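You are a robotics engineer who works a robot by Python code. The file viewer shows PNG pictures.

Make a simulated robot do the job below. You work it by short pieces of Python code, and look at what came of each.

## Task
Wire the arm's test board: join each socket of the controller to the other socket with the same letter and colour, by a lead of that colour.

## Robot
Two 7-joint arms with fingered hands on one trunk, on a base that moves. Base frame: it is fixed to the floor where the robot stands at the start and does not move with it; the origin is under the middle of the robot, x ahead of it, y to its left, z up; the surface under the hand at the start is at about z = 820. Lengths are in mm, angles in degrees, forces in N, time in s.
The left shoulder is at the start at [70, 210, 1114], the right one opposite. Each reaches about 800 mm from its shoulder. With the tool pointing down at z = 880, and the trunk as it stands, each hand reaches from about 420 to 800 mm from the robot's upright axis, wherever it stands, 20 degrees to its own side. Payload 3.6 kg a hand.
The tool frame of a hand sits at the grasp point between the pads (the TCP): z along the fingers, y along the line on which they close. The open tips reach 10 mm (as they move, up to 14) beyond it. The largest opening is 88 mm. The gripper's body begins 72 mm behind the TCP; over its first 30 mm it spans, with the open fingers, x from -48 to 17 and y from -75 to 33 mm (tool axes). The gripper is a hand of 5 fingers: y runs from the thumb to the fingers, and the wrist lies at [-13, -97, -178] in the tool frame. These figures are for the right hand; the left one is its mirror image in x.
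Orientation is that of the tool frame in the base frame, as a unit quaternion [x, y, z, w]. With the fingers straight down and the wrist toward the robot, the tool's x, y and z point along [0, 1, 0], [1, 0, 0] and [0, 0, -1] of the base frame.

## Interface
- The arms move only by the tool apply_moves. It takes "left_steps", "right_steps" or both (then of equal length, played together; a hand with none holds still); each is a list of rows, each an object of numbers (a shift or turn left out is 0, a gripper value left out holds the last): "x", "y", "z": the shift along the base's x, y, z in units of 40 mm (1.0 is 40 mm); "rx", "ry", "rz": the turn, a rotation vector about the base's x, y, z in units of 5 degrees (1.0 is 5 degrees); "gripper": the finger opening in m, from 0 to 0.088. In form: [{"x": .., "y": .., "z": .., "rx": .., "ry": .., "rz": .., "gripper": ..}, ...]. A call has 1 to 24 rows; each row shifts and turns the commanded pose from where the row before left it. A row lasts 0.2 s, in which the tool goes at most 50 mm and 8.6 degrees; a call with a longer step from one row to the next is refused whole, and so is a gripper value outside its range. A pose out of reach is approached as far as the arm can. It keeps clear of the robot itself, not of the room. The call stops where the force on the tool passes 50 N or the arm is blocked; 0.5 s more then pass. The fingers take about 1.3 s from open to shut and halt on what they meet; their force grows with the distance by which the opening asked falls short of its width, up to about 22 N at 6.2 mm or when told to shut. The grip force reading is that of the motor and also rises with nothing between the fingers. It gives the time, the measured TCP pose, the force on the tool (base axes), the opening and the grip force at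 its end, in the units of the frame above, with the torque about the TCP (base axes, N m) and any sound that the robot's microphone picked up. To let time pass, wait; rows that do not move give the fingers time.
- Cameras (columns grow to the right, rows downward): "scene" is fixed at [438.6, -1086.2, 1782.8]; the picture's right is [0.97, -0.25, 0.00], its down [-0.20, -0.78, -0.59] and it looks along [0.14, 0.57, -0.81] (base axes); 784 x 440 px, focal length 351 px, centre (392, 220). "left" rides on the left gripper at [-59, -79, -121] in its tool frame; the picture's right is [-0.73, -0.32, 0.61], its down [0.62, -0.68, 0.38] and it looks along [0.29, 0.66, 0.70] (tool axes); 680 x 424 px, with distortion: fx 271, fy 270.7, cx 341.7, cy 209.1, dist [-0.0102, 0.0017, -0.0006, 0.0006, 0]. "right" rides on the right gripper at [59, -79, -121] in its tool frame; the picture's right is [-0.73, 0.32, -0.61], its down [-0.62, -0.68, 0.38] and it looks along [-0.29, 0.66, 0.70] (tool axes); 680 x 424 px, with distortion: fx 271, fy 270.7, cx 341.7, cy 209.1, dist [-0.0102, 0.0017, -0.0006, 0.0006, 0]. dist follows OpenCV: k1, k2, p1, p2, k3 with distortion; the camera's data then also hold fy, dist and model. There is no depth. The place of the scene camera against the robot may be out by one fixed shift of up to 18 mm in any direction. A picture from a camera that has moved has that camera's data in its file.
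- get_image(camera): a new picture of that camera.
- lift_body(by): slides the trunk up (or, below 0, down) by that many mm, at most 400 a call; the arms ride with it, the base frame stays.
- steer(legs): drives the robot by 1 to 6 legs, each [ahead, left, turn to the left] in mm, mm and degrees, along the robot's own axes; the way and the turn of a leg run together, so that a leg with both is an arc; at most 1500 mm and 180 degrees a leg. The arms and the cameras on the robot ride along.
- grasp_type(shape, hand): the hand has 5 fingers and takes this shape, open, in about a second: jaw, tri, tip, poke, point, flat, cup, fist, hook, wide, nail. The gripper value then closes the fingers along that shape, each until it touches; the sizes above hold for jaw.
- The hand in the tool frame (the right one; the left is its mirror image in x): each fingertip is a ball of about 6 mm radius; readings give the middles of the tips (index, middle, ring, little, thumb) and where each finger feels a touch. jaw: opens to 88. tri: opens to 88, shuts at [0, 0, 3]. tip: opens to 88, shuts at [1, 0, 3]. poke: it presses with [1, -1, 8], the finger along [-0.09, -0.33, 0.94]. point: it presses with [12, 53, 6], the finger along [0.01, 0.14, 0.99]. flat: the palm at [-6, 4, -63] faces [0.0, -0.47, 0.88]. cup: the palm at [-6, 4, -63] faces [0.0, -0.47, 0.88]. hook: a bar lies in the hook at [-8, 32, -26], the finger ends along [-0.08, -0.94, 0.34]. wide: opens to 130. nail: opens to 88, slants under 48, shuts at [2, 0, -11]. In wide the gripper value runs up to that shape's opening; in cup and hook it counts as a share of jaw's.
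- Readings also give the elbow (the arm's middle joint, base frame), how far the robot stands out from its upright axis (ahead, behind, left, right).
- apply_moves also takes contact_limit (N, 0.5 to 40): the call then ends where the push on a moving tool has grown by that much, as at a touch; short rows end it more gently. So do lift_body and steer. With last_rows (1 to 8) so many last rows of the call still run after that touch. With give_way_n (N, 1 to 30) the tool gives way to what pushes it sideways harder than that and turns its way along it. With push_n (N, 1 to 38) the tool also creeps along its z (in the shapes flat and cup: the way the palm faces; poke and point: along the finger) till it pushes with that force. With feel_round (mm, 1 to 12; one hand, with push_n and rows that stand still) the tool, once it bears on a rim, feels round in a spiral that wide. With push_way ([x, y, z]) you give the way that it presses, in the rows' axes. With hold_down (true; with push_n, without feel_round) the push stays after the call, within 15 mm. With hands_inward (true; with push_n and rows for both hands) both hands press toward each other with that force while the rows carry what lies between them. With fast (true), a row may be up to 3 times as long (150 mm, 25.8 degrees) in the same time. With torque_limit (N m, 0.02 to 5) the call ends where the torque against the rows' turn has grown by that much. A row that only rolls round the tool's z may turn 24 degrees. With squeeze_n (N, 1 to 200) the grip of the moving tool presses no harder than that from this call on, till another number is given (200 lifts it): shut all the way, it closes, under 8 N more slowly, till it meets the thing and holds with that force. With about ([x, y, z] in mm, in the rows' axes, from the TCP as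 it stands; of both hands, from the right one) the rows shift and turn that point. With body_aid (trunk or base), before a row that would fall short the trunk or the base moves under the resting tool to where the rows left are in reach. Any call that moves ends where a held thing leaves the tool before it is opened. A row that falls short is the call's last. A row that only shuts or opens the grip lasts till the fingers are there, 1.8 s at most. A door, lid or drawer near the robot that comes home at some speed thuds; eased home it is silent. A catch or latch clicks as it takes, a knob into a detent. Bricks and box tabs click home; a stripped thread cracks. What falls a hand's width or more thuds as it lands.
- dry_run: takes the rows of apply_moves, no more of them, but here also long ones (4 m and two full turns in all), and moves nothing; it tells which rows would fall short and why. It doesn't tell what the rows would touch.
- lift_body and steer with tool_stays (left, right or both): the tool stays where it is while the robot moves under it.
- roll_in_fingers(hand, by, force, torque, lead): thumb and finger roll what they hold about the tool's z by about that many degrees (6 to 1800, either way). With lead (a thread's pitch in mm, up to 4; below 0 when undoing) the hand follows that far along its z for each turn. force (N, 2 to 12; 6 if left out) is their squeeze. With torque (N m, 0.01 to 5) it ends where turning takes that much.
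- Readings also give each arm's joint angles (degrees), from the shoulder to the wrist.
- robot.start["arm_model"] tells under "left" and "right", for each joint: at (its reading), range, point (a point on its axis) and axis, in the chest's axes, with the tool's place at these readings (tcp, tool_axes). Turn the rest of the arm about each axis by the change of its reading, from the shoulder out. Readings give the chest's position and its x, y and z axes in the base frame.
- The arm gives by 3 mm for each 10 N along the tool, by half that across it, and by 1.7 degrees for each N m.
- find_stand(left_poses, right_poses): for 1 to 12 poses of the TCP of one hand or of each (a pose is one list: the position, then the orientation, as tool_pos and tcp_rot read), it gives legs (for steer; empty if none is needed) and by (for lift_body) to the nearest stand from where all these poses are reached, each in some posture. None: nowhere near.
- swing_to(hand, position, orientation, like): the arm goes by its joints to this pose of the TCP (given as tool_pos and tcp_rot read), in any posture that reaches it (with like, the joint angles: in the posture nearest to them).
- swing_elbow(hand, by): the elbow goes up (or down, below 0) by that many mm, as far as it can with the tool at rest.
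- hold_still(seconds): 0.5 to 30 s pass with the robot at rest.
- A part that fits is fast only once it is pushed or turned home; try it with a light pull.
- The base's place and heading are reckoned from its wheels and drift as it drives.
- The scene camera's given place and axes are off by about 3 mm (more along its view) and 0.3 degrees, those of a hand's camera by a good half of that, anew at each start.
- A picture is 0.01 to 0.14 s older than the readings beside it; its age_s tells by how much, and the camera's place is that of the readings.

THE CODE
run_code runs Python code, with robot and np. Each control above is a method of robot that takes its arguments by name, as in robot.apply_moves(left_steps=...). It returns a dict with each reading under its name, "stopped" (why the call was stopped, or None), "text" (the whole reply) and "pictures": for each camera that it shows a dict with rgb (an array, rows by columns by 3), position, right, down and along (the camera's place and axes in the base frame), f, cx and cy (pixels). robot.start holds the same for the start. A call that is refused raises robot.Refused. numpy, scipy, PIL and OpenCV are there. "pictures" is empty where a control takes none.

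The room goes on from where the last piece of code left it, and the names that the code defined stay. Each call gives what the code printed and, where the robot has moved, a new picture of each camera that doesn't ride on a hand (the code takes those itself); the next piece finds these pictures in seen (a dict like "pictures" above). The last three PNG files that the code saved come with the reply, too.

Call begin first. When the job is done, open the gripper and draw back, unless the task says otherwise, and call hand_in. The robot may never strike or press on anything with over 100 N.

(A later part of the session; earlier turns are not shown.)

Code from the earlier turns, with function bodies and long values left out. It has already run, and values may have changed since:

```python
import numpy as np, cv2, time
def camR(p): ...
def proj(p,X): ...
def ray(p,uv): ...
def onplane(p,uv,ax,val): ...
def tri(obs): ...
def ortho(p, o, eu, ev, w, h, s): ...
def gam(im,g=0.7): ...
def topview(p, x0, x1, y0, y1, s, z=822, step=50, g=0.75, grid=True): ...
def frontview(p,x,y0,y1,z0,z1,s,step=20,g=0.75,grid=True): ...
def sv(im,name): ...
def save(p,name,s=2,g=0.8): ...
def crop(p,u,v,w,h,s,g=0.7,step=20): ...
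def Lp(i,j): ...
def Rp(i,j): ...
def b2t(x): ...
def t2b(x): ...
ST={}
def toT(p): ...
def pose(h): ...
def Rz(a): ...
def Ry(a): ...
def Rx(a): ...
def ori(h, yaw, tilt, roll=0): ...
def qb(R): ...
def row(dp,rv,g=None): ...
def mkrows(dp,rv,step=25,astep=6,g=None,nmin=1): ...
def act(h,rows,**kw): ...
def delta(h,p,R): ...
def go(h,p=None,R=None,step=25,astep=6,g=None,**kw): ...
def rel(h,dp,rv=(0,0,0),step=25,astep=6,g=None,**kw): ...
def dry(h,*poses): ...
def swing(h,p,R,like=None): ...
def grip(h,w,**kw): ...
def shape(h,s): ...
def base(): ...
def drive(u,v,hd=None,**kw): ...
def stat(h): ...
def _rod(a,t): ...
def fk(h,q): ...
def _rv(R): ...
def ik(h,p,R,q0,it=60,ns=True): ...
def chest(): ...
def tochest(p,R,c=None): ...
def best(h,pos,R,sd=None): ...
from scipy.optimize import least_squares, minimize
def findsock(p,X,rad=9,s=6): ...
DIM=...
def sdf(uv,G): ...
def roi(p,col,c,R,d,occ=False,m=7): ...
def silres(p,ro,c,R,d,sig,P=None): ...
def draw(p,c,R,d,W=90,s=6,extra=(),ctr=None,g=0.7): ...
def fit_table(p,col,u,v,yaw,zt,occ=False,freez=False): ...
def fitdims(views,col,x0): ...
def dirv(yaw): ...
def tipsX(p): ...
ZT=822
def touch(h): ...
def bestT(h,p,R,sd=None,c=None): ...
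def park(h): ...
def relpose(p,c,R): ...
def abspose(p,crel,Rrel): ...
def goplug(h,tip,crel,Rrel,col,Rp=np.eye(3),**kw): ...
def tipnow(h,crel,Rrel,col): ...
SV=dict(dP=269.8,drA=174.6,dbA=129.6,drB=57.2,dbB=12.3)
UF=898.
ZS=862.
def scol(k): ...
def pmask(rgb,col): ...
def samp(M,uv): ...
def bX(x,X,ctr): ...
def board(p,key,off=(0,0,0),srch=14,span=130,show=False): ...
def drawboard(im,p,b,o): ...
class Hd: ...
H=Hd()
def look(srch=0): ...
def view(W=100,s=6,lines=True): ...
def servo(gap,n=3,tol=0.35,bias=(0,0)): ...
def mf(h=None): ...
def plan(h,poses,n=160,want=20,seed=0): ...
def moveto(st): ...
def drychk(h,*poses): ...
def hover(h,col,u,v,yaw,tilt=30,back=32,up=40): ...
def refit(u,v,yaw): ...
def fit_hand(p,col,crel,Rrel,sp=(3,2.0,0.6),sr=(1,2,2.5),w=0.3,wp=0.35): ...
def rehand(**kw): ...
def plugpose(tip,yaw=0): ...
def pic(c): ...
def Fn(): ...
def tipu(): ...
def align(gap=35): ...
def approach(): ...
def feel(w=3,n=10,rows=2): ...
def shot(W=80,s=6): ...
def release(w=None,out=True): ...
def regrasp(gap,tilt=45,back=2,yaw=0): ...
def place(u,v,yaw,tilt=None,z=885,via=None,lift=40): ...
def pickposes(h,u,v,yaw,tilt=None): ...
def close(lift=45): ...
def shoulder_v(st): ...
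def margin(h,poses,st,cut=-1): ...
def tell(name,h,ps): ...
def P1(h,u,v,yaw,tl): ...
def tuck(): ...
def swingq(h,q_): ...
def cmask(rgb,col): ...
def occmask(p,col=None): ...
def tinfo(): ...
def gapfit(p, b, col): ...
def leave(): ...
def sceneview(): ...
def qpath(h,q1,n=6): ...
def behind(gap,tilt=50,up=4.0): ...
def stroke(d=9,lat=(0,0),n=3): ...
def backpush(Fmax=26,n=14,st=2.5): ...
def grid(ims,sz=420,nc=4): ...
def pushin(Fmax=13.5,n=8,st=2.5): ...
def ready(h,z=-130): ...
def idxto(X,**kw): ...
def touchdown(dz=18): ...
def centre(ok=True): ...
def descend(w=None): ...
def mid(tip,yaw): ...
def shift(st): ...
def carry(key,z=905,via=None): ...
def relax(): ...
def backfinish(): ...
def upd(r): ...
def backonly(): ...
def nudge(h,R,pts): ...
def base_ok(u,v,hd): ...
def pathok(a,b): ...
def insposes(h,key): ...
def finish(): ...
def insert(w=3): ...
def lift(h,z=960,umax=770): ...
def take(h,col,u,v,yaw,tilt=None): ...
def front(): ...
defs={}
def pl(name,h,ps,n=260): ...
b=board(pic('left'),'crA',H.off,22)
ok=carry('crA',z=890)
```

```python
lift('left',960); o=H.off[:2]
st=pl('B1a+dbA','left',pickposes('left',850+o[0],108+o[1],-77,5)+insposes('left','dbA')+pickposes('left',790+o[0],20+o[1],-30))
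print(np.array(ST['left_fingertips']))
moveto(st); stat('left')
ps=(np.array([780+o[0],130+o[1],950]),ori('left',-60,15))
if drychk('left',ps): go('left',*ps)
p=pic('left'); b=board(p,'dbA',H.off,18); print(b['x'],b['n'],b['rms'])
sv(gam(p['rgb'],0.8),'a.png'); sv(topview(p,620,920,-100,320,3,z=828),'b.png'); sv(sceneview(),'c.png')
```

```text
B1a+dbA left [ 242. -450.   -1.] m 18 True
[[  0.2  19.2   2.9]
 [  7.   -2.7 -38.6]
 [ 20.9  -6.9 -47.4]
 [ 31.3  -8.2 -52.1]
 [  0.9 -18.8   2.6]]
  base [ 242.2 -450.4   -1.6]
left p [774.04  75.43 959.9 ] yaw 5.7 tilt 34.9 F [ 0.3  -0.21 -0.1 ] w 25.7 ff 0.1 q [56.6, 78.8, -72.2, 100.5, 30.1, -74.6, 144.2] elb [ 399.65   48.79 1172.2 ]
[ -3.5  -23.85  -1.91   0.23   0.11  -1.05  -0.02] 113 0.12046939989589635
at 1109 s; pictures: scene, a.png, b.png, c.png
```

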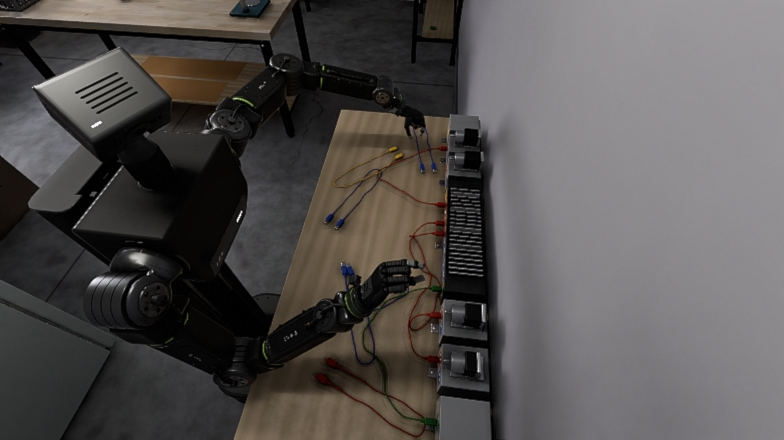

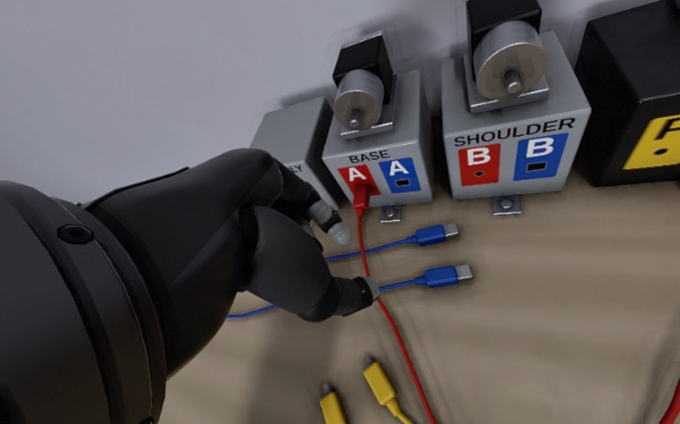

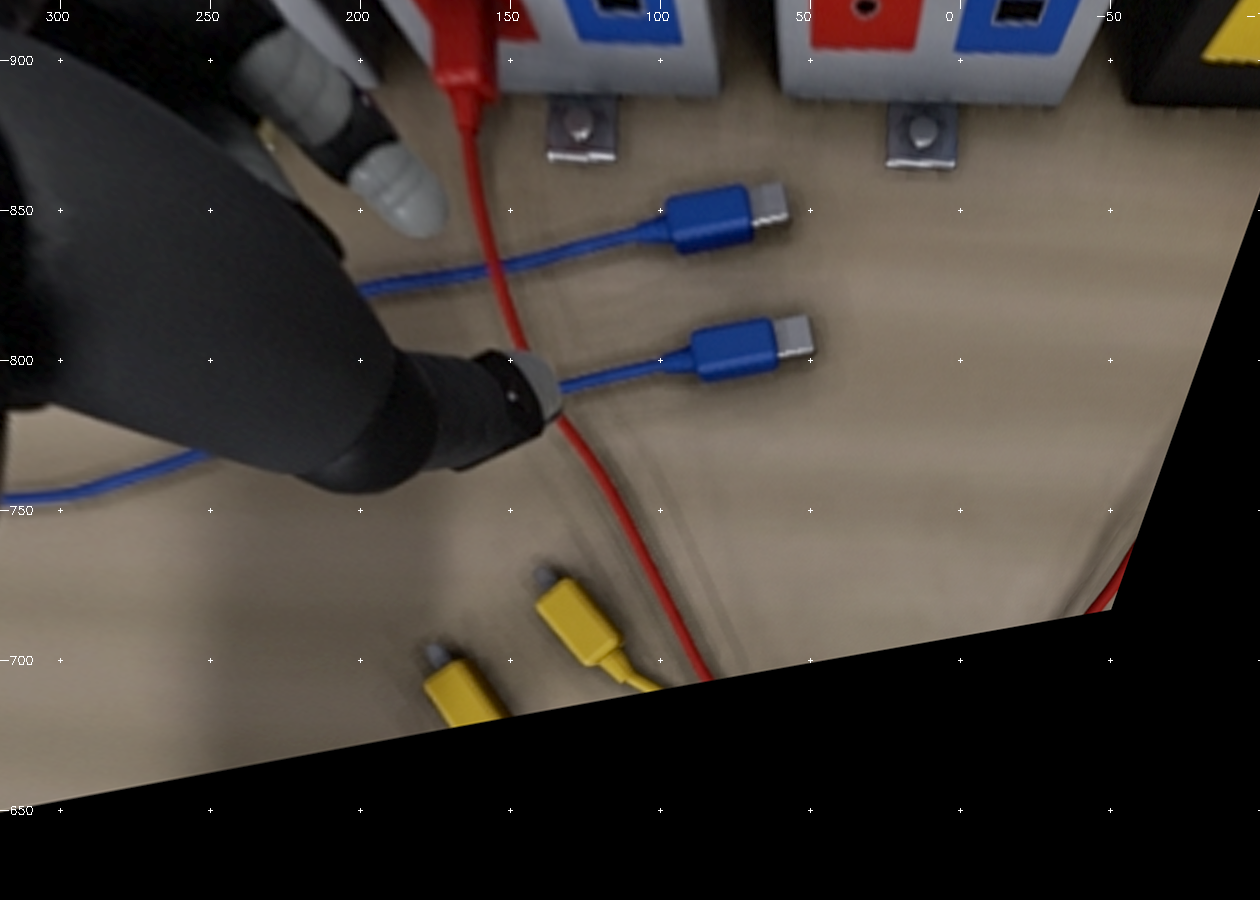

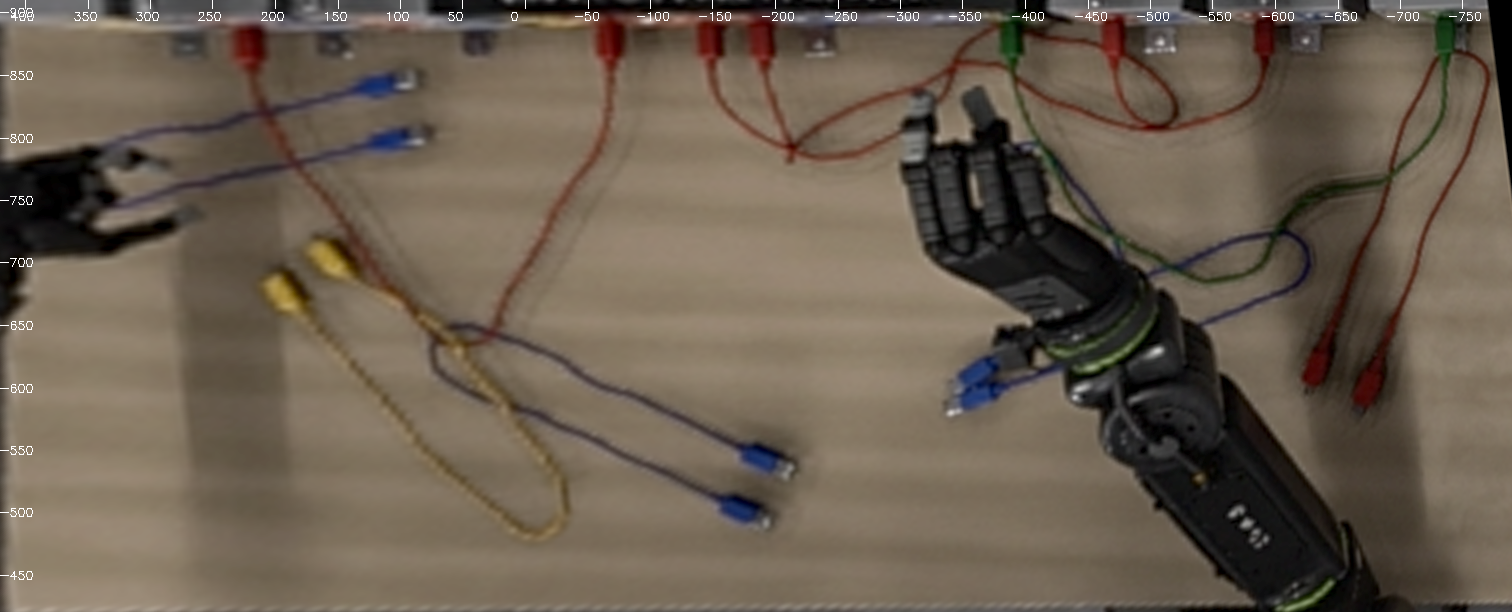

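```python
H.off=b['x'][:3].copy(); pA=p
ims=[]; PS=[pA]
for ps in [(np.array([770,120,900.]),ori('left',-70,20)),(np.array([775,70,895.]),ori('left',-10,25))]:
    if drychk('left',ps): go('left',*ps,g=40)
    p=pic('left'); PS.append(p)
for p in PS:
    for (u,v) in((847,84),(803,75)):
        c,y,e=fit_table(p,'blue',u,v,-78,ZT-0.5,occmask(p)); print(c,y,e); ims.append(draw(p,c,Rz(y),DIM['blue'],110,5))
sv(grid(ims,400),'a.png')
ims=[]
for p in PS:
    for k in('dbA','dbB'):
        uv=proj(p,np.array([UF,SV[k],ZS])+H.off); ims.append(crop(p,uv[0],uv[1],50,50,8,g=0.6)[0])
sv(grid(ims,400),'b.png')
```

```text
[847.05  83.5  827.75] -78.46345218899584 0.20967378665256145
[803.49  75.01 827.75] -78.60509474156201 0.20807060314791706
[848.18  83.45 827.75] -77.96307074203035 0.21397520311353138
[804.55  74.94 827.75] -78.55657725679102 0.21103569709476983
[846.75  85.68 827.75] -79.36900895281873 0.23070000176177086
[802.9   78.09 827.75] -79.295920171816 0.19801310459320137
at 1113 s; pictures: scene, a.png, b.png
```

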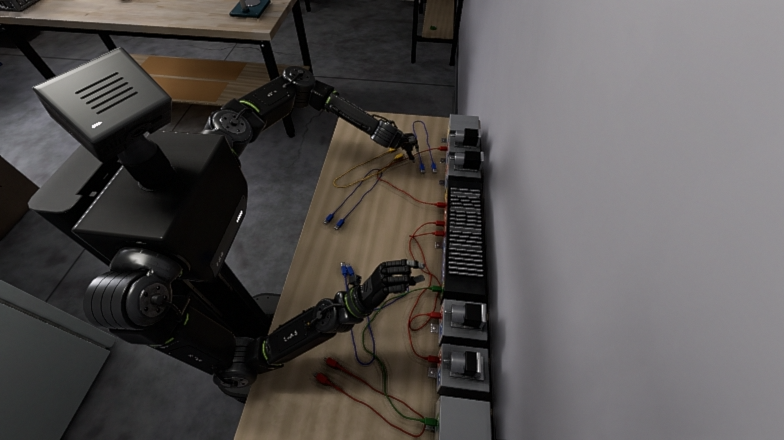

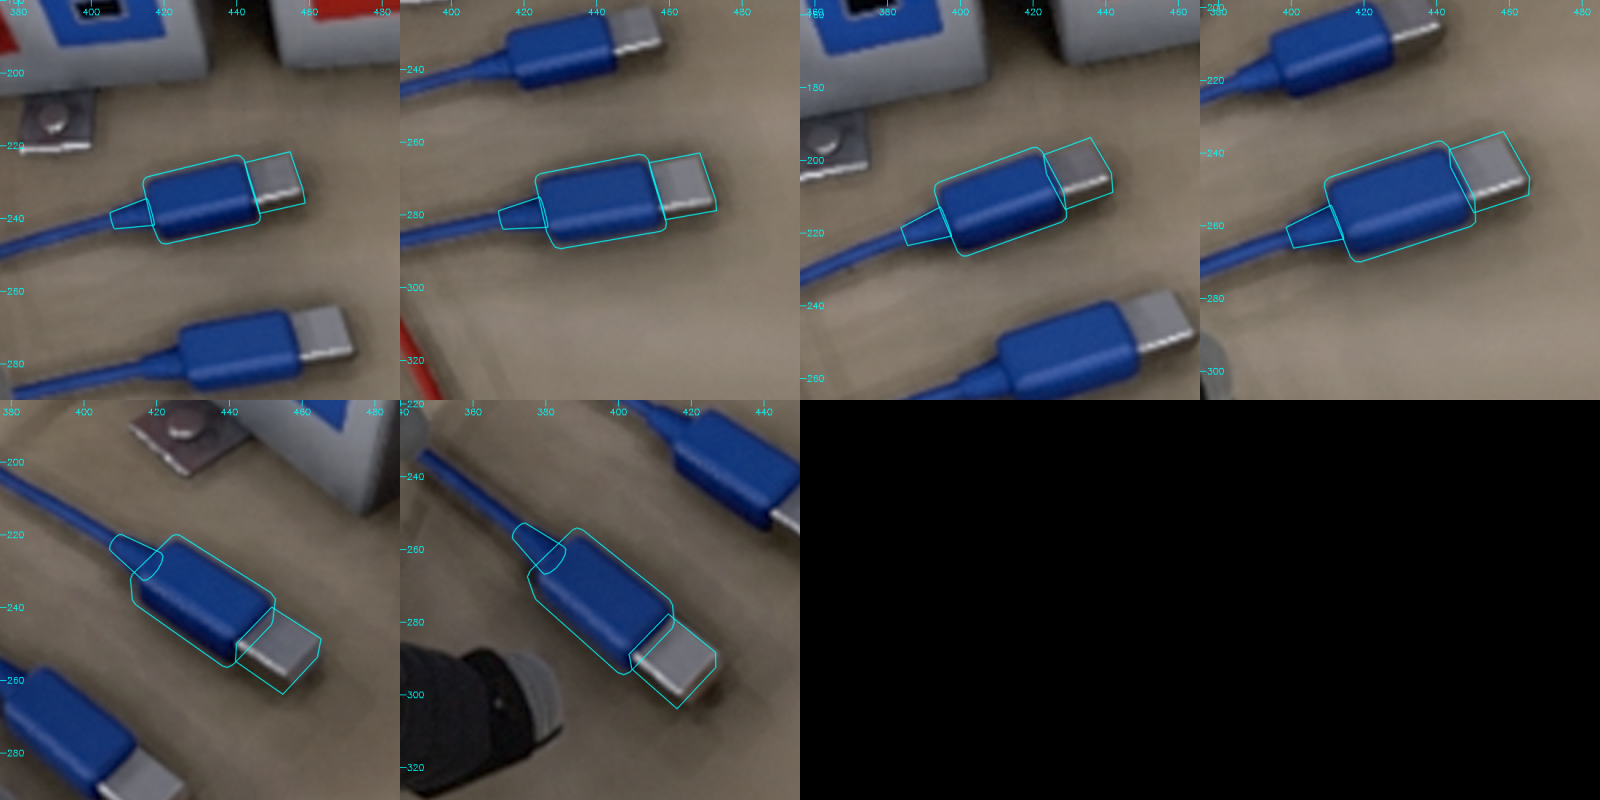

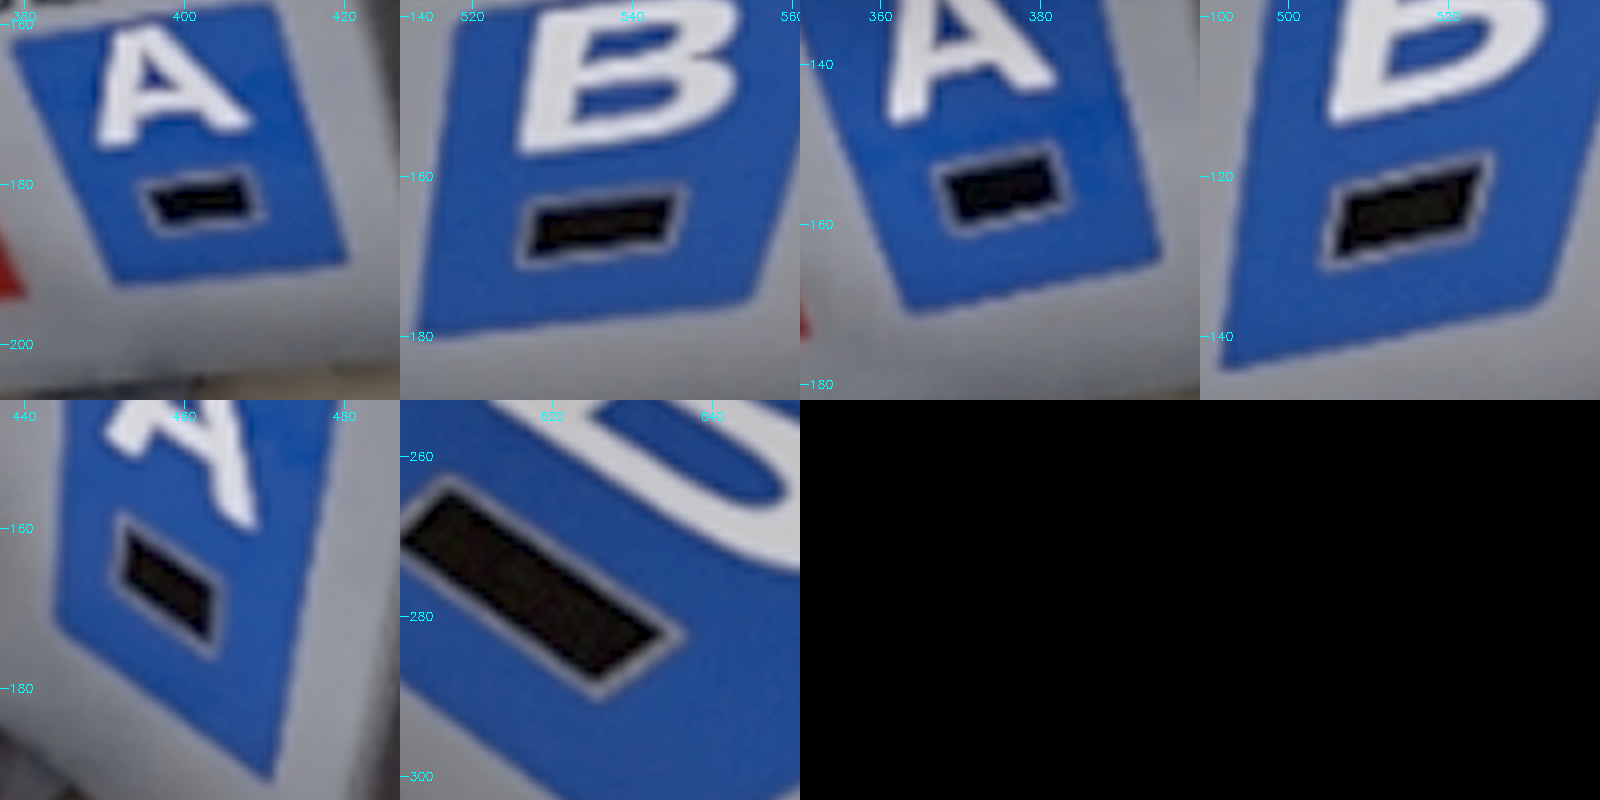

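```python
_src=defs['parts'][1].split('\n\n')[0].replace('def parts(d,r=1.8):\n','def parts(d,r=None):\n    r=r or d.get("r",1.8)\n')
exec(_src)
obs=[]
for p in PS:
    for (u,v) in((847,84),(803,75)):
        c,y,e=fit_table(p,'blue',u,v,-78,ZT-0.5,occmask(p)); obs.append((p,c,y))
def fitdims(obs,col,x0):
    x=np.r_[x0,np.concatenate([[c[0],c[1],y] for p,c,y in obs])]
    for it in range(2):
        mk=lambda x: dict(DIM[col],L=x[0],W=x[1],H=x[2],r=x[3])
        ros=[roi(p,col,np.r_[x[4+3*i:6+3*i],ZT-0.5+x[2]/2],Rz(x[6+3*i]),mk(x),occmask(p),5) for i,(p,c,y) in enumerate(obs)]
        def f(x):
            d=mk(x); P=parts(d)
            return np.concatenate([silres(p,ros[i],np.r_[x[4+3*i:6+3*i],ZT-0.5+x[2]/2],Rz(x[6+3*i]),d,0.45,P) for i,(p,c,y) in enumerate(obs)])
        s=least_squares(f,x,max_nfev=20); x=s.x
    print(x[:4],np.sqrt(np.mean(s.fun**2))); print(x[4:].reshape(-1,3)); return x,mk(x)
x,dB=fitdims(obs,'blue',[28,16.5,10,2.0])
dB['ph']=4.8
ims=[draw(p,np.r_[x[4+3*i:6+3*i],ZT-0.5+x[2]/2],Rz(x[6+3*i]),dB,80,6) for i,(p,c,y) in enumerate(obs)]
sv(grid(ims,480),'a.png')
```

```text
[26.85 14.66 12.16  2.71] 0.05064058191162914
[[847.04  83.73 -78.58]
 [803.4   75.33 -78.86]
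 [848.07  83.71 -78.44]
 [804.4   75.42 -78.97]
 [847.05  86.05 -78.39]
 [803.3   77.97 -78.85]]
at 1113 s; pictures: a.png
```

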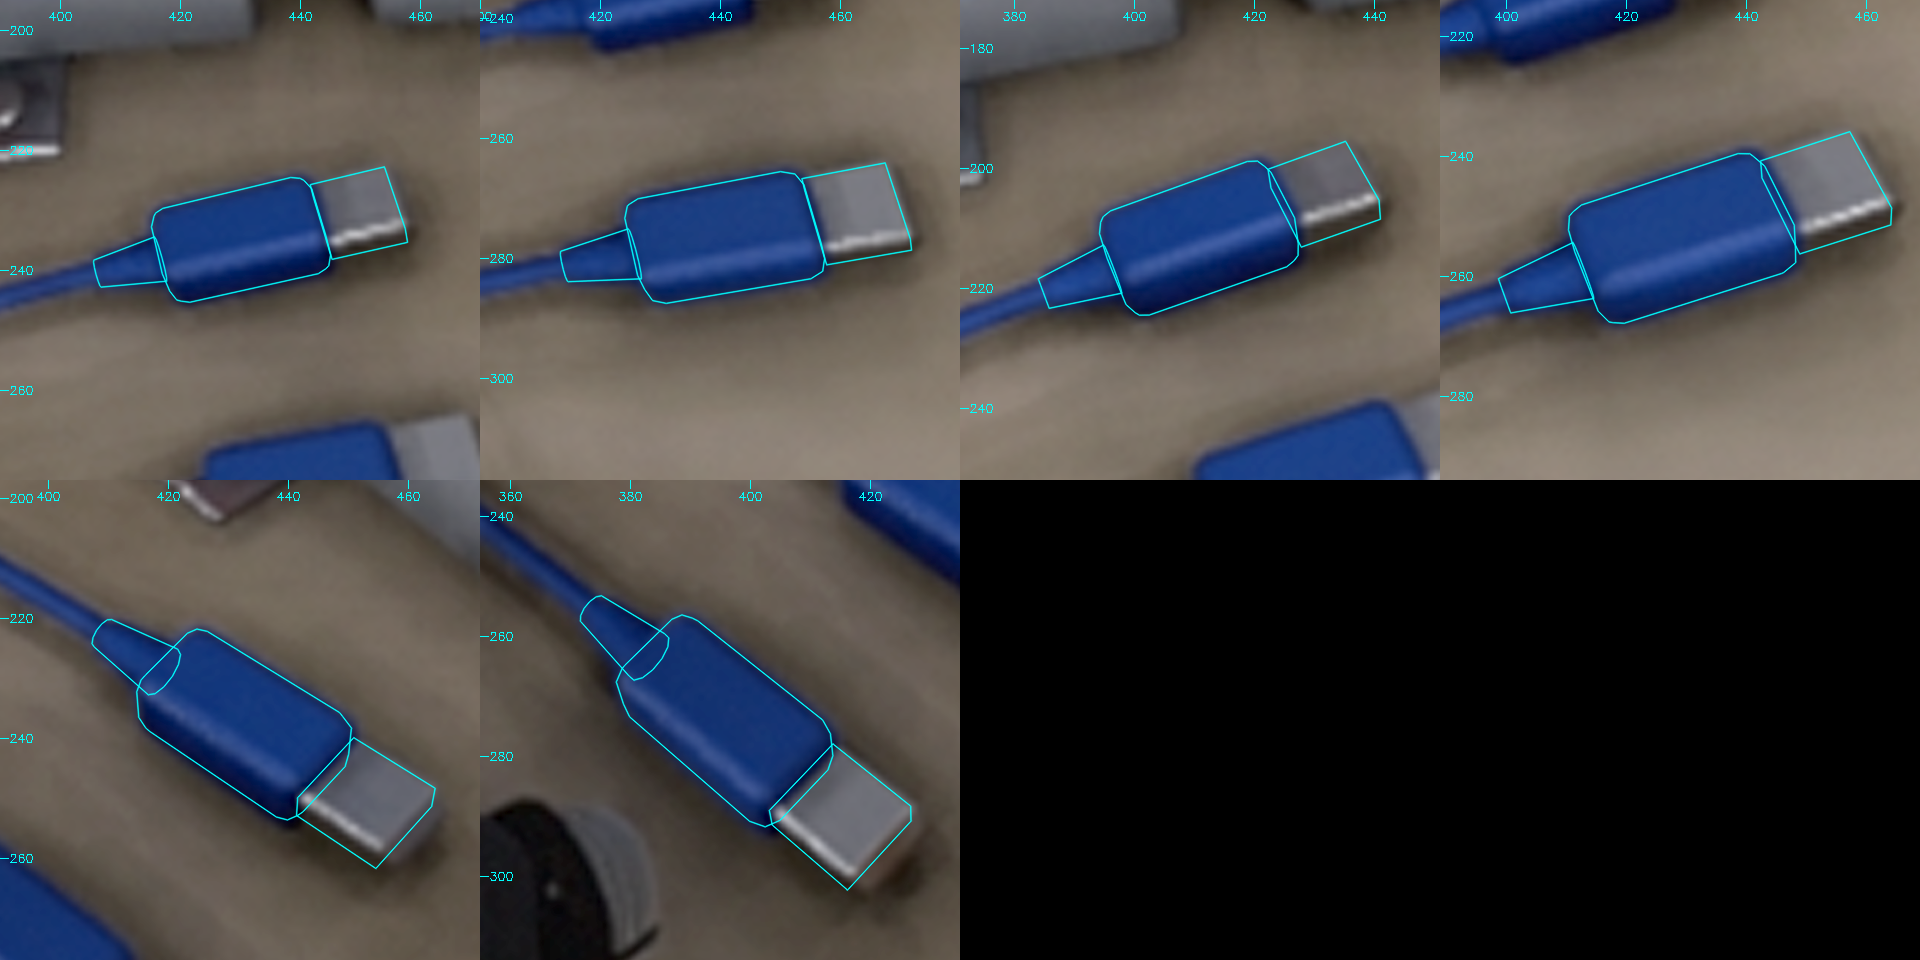

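```python
DIM['blue']=dict(L=26.9,W=14.9,H=12.2,r=2.7,pl=12.7,pw=12,ph=5,rnd=False)
open('lib26.py','w').write(_src+"\nDIM['blue']=%r\n"%DIM['blue'])
lift('left',915)
ok=take('left','blue',847.5,84,-78.5,tilt=4); print(ok)
if ok: sv(grid([H.im]+H.pk+[H.im3],500),'a.png')
```

```text
plug [848.3   82.37 828.1 ] yaw -78.7 e 0.05
left p [840.39 114.43 871.1 ] yaw -78.5 tilt 3.8 F [ 0.27  0.96 -0.2 ] w 28.1 ff 0.1 q [58.8, 59.6, -68.7, 42.4, 95.5, -38.1, -12.0] elb [ 478.3     1.85 1127.4 ]
  down: touch True tips z 826.6 828.6 plug-pinch [-1.09  1.51 -0.76] dyaw -1.1 e 0.11
  shut: w 10.0 ff 22.0 22.0 [[-2.2, 6.3, 3.0], None, None, None, [0.2, -7.8, 1.9]]
  in-hand change [ 0.44  1.43  0.21  0.07  0.6  -0.63] w 9.5
  crel [0.64 4.23 4.52] ff 22.2
True
at 1125 s; pictures: scene, a.png
```

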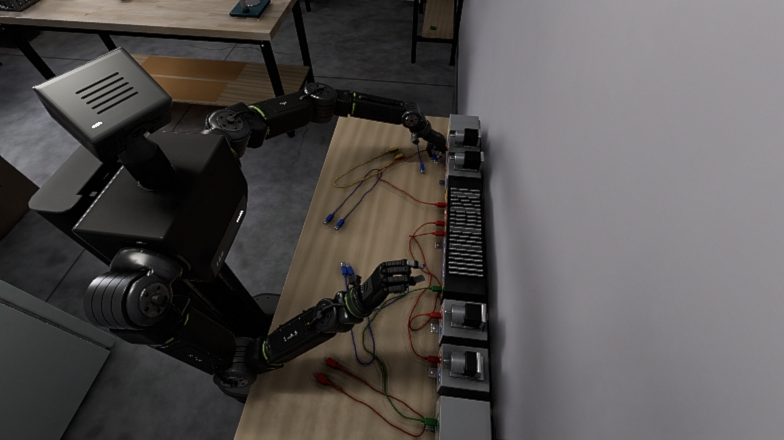

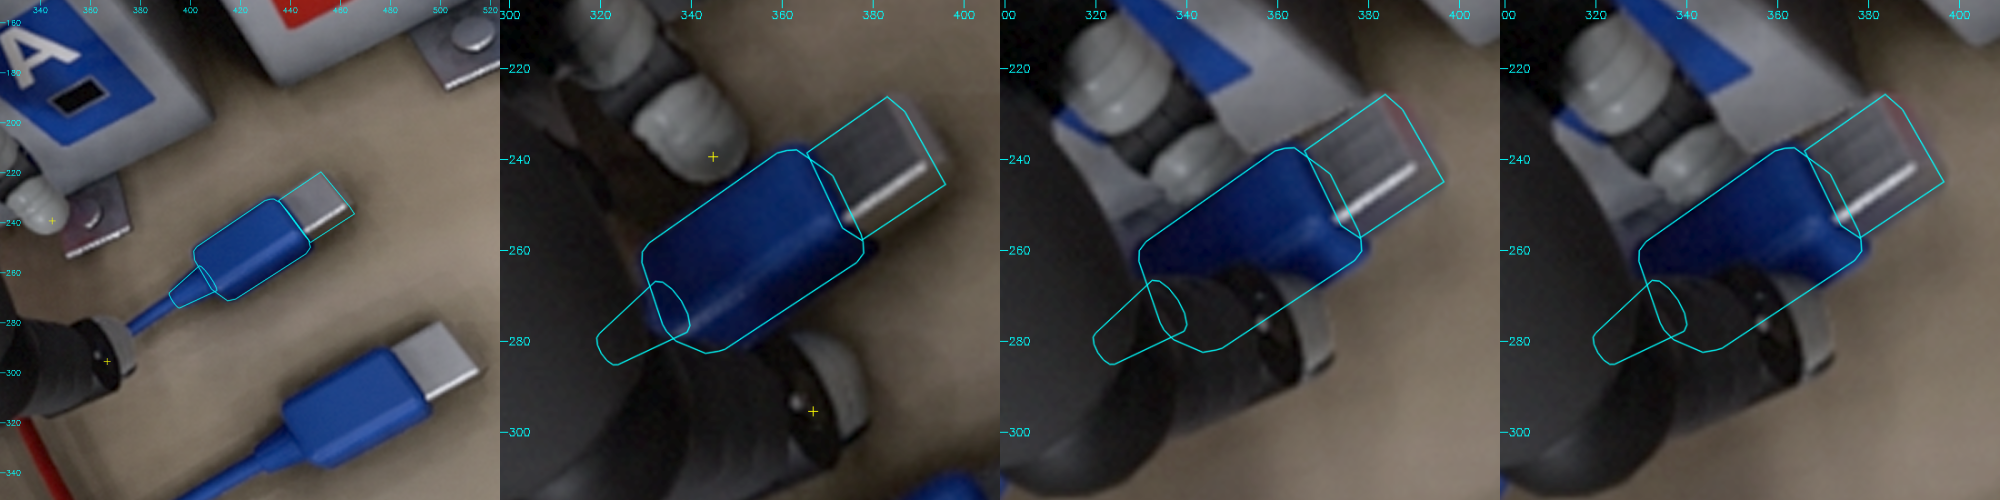

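```python
print(place(830,-30,-60,z=868))
p=pic('left'); c,y,e=fit_table(p,'blue',830,-30,-60,ZT,occmask(p)); print(c,y,e)
sv(draw(p,c,Rz(y),DIM['blue'],300,3),'c.png')
if e<0.15:
    ok=take('left','blue',c[0],c[1],y); print(ok)
    if ok: sv(grid([H.im]+H.pk+[H.im3],500),'a.png')
```

```text
set down True [825.43 -32.67 829.7 ]
True
[827.73 -30.11 828.1 ] -80.12898374361066 0.22308118675800356
at 1139 s; pictures: scene, c.png
```

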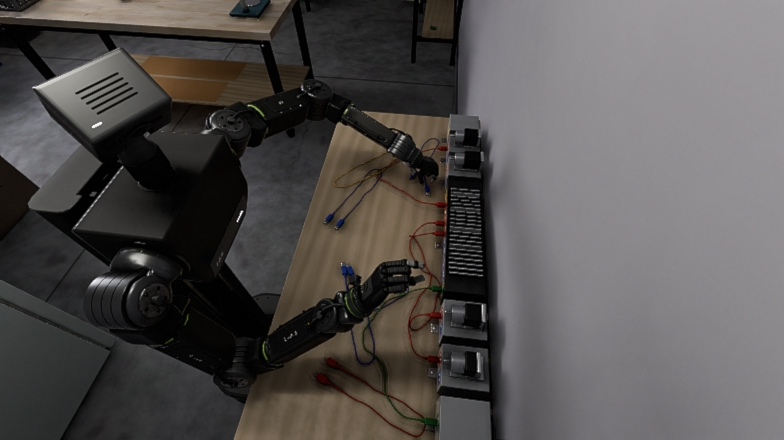

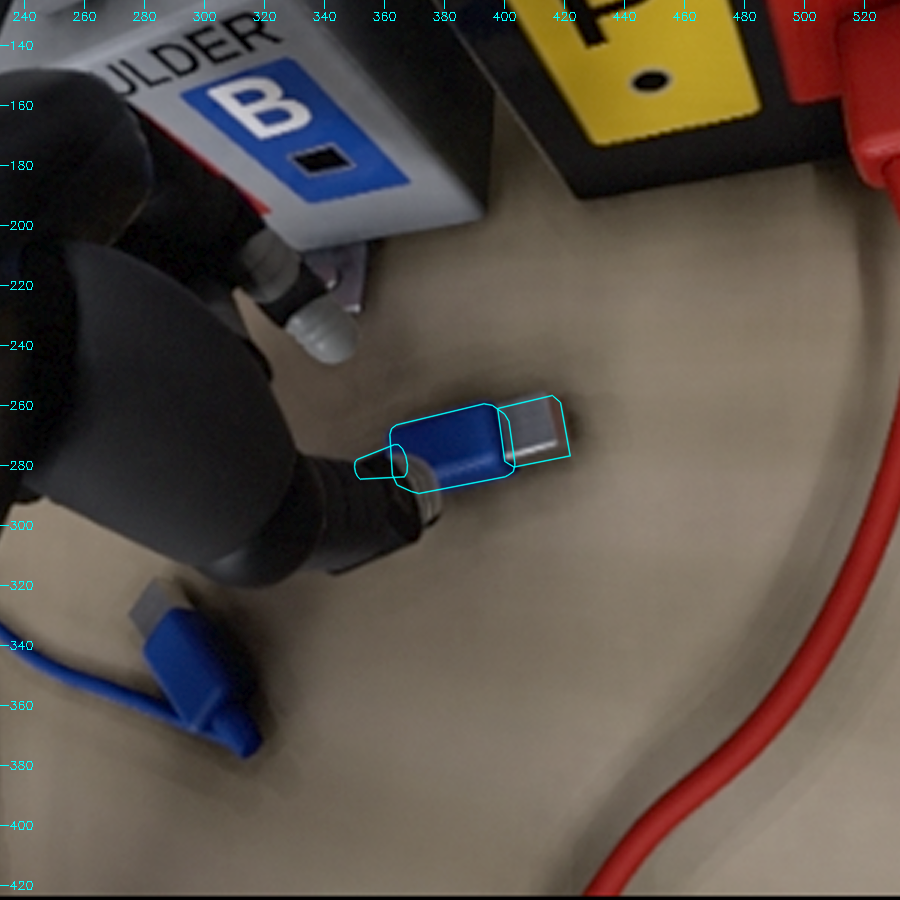

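```python
ps=(np.array([770,110,940.]),ori('left',-65,12))
lift('left',930,830)
if drychk('left',ps): go('left',*ps)
p=pic('left'); sv(gam(p['rgb'],0.8),'a.png'); sv(topview(p,640,900,-120,250,3.5,z=828),'b.png'); sv(sceneview(),'c.png')
```

```text
at 1142 s; pictures: scene, a.png, b.png, c.png
```

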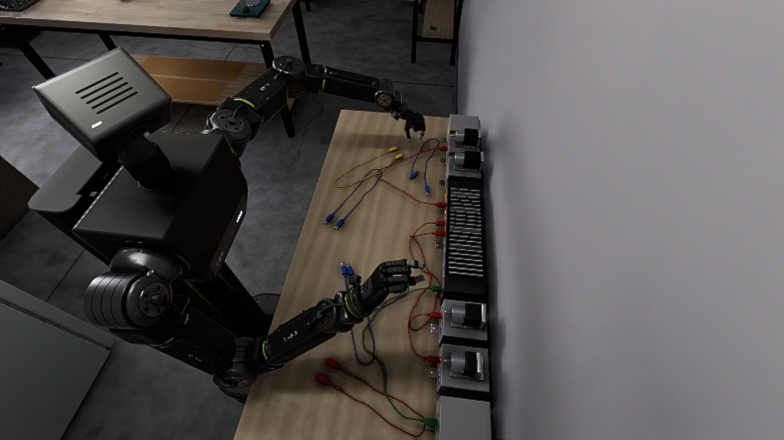

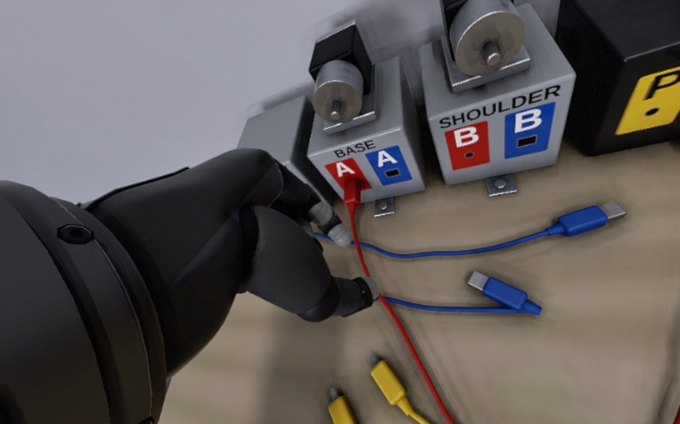

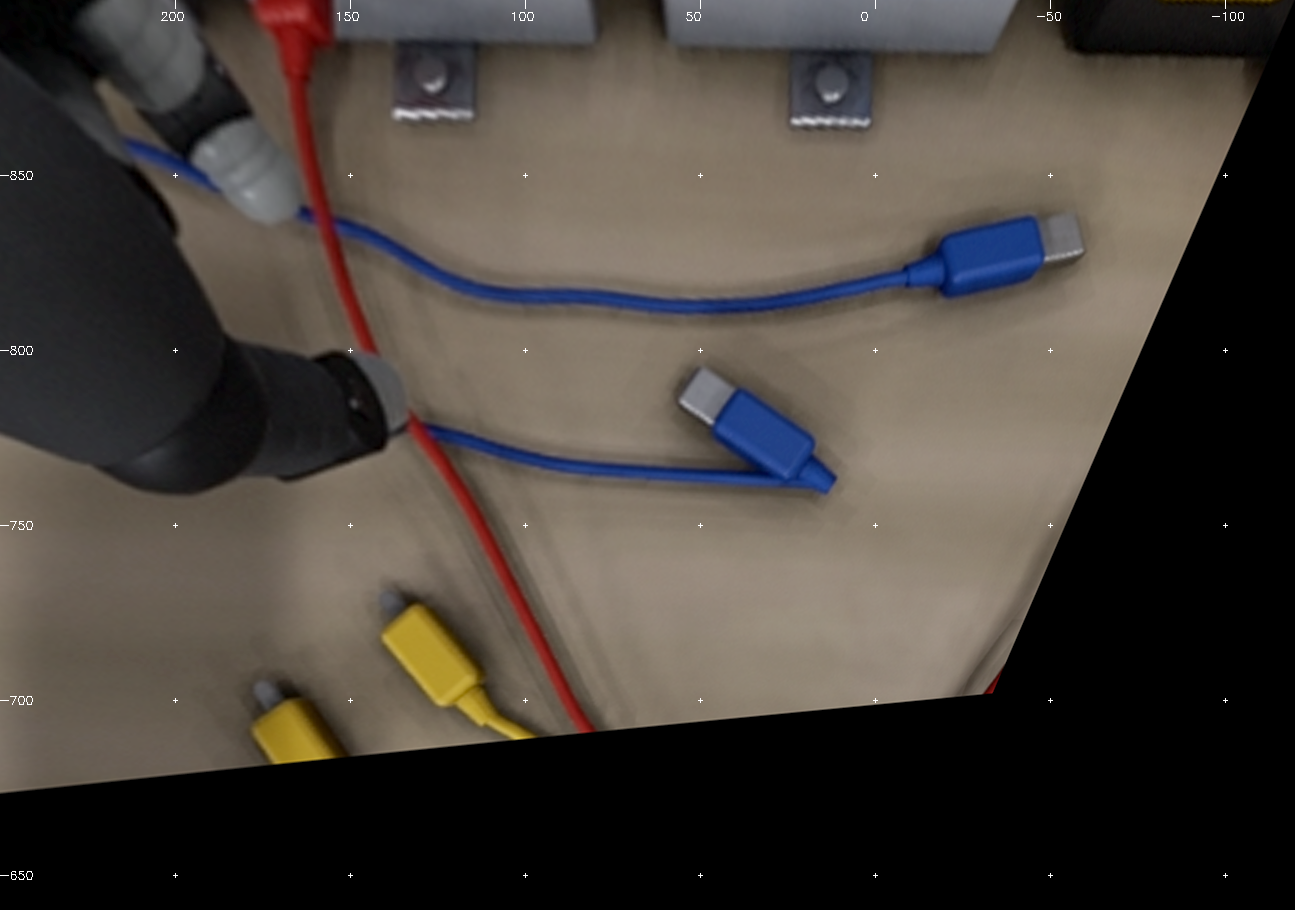

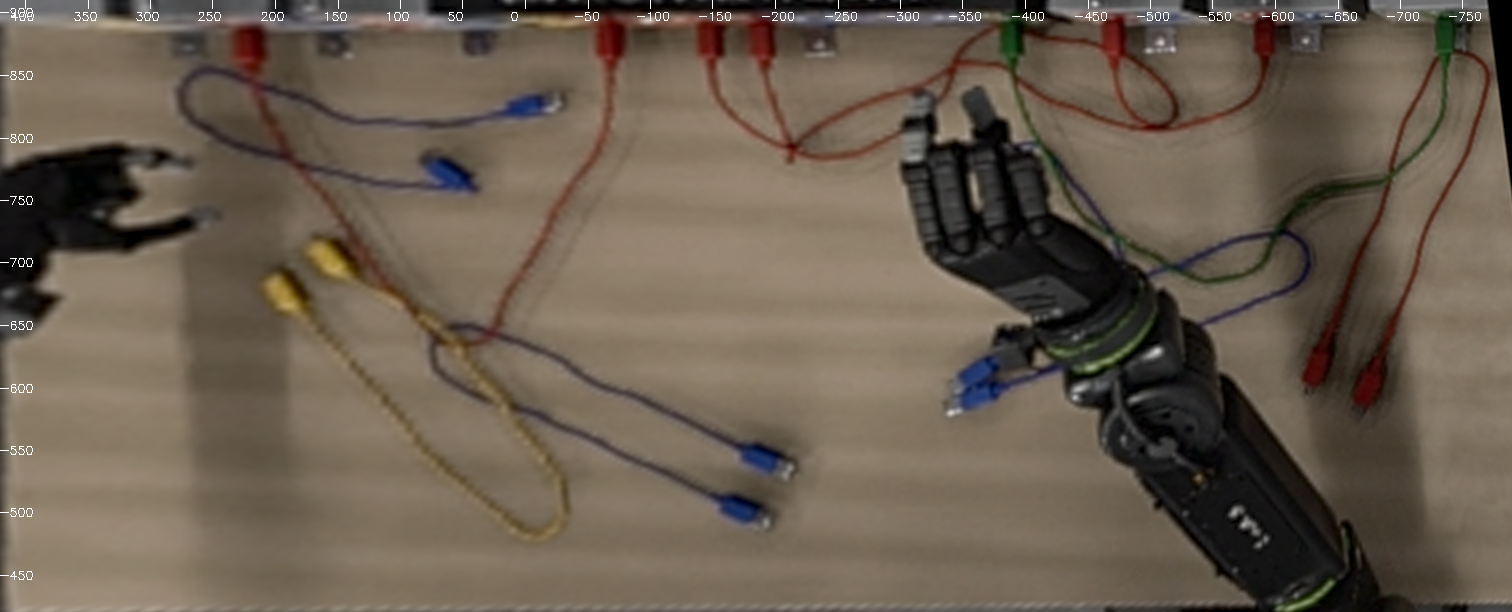

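```python
ok=take('left','blue',826,-33,-79); print(ok)
if ok:
    sv(grid([H.im]+H.pk+[H.im3],500),'a.png')
```

```text
off left [-1.53  1.4   3.6 ] [ 0.05 -0.07  0.09]
  off left [ 0.89 -2.59 -3.6 ] [-0.01 -0.03 -0.  ]
  plug [827.81 -31.28 828.1 ] yaw -77.5 e 0.05
left p [819.    1.  873.6] yaw -79.0 tilt 38.0 F [ 0.24 -0.34 -0.5 ] w 24.9 ff 0.1 q [43.9, 65.5, -60.5, 57.7, 134.5, -37.5, -19.8] elb [ 435.39   20.9  1114.7 ]
  down: touch True tips z 829.0 828.2 plug-pinch [ 1.36  1.45 -0.75] dyaw -0.1 e 0.06
  shut: w 11.2 ff 10.2 19.8 [[-1.5, 9.2, 3.0], None, None, None, [-1.7, -6.2, 3.5]]
  in-hand change [ 0.52  3.13  0.19 -0.03 -3.38  2.99] w 14.1
  crel [-1.12  5.93  5.62] ff 10.2
True
at 1155 s; pictures: scene, a.png
```

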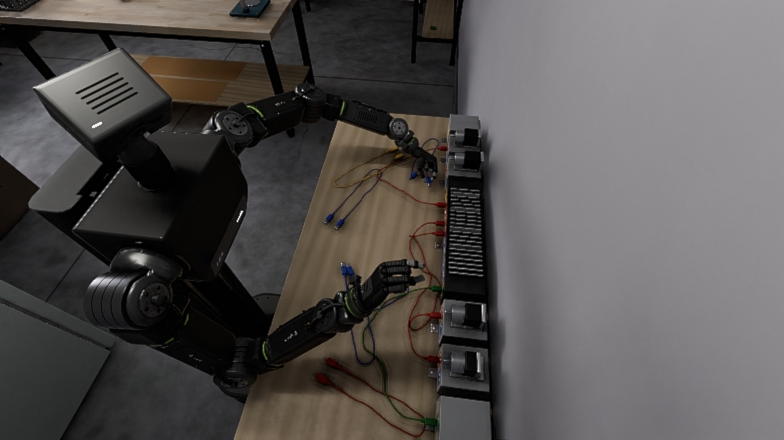

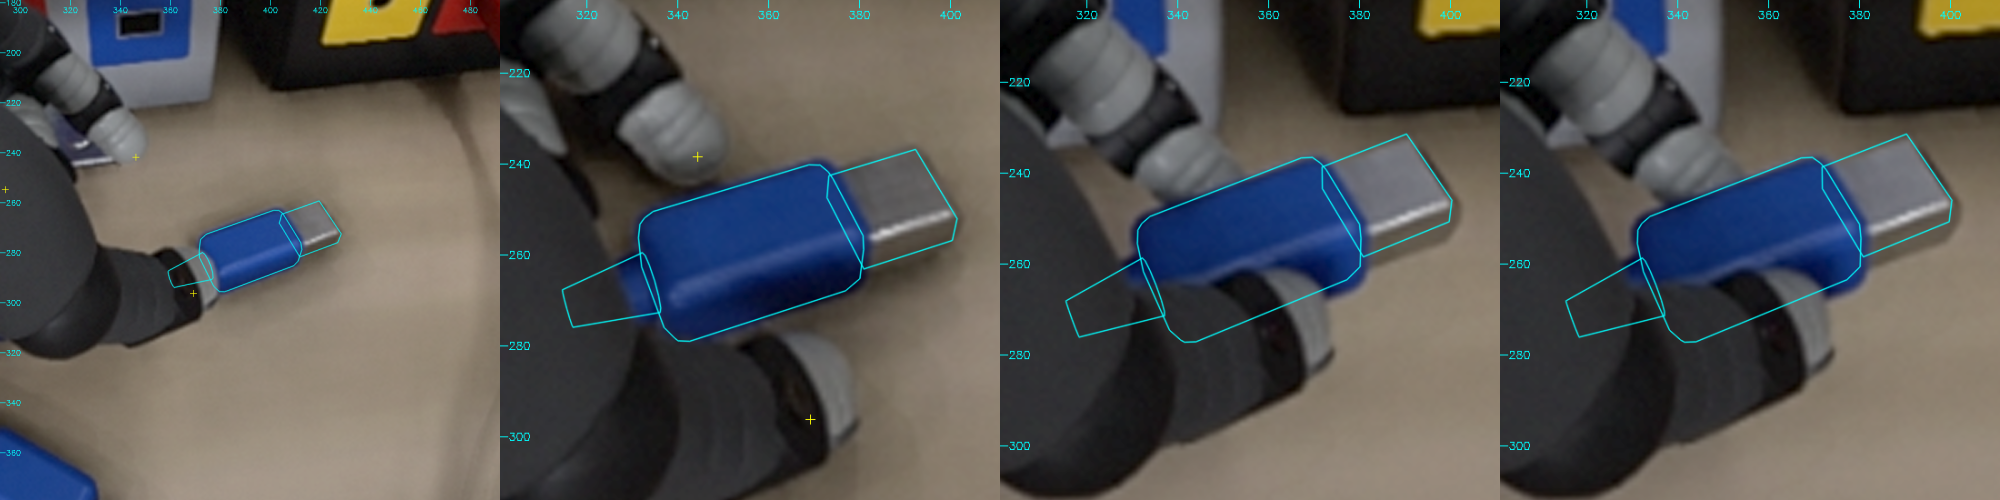

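```python
DIM['blue']=dict(L=27.7,W=15.6,H=12.2,r=2.2,pl=12.2,pw=12,ph=5,rnd=False)
ims=[]
p=pic('left'); print(ST['left_finger_force'],ST['left_gripper_width'],ST['left_fingertips'][0],ST['left_fingertips'][4])
for sr in((1,4,3),(10,8,6)):
    (cr,Rr),x=fit_hand(p,'blue',H.crel0,H.Rrel0,sp=(3,3,1.0),sr=sr); print(x,cr)
    ims.append(draw(p,*abspose(p,cr,Rr),DIM['blue'],90,8))
ims.append(crop(p,362,255,90,90,8,g=0.6)[0])
sv(grid(ims,660),'a.png')
```

```text
10.2 14.1 [0.1, 10.8, 2.9] [-2.2, -10.2, 2.5]
[ 0.65  2.93  0.08 -0.01 -3.48  3.54] [-1.16  5.73  5.78]
[ 0.57  2.72  0.1  -3.84 -4.32  4.66] [-1.1   5.52  5.71]
at 1155 s; pictures: a.png
```

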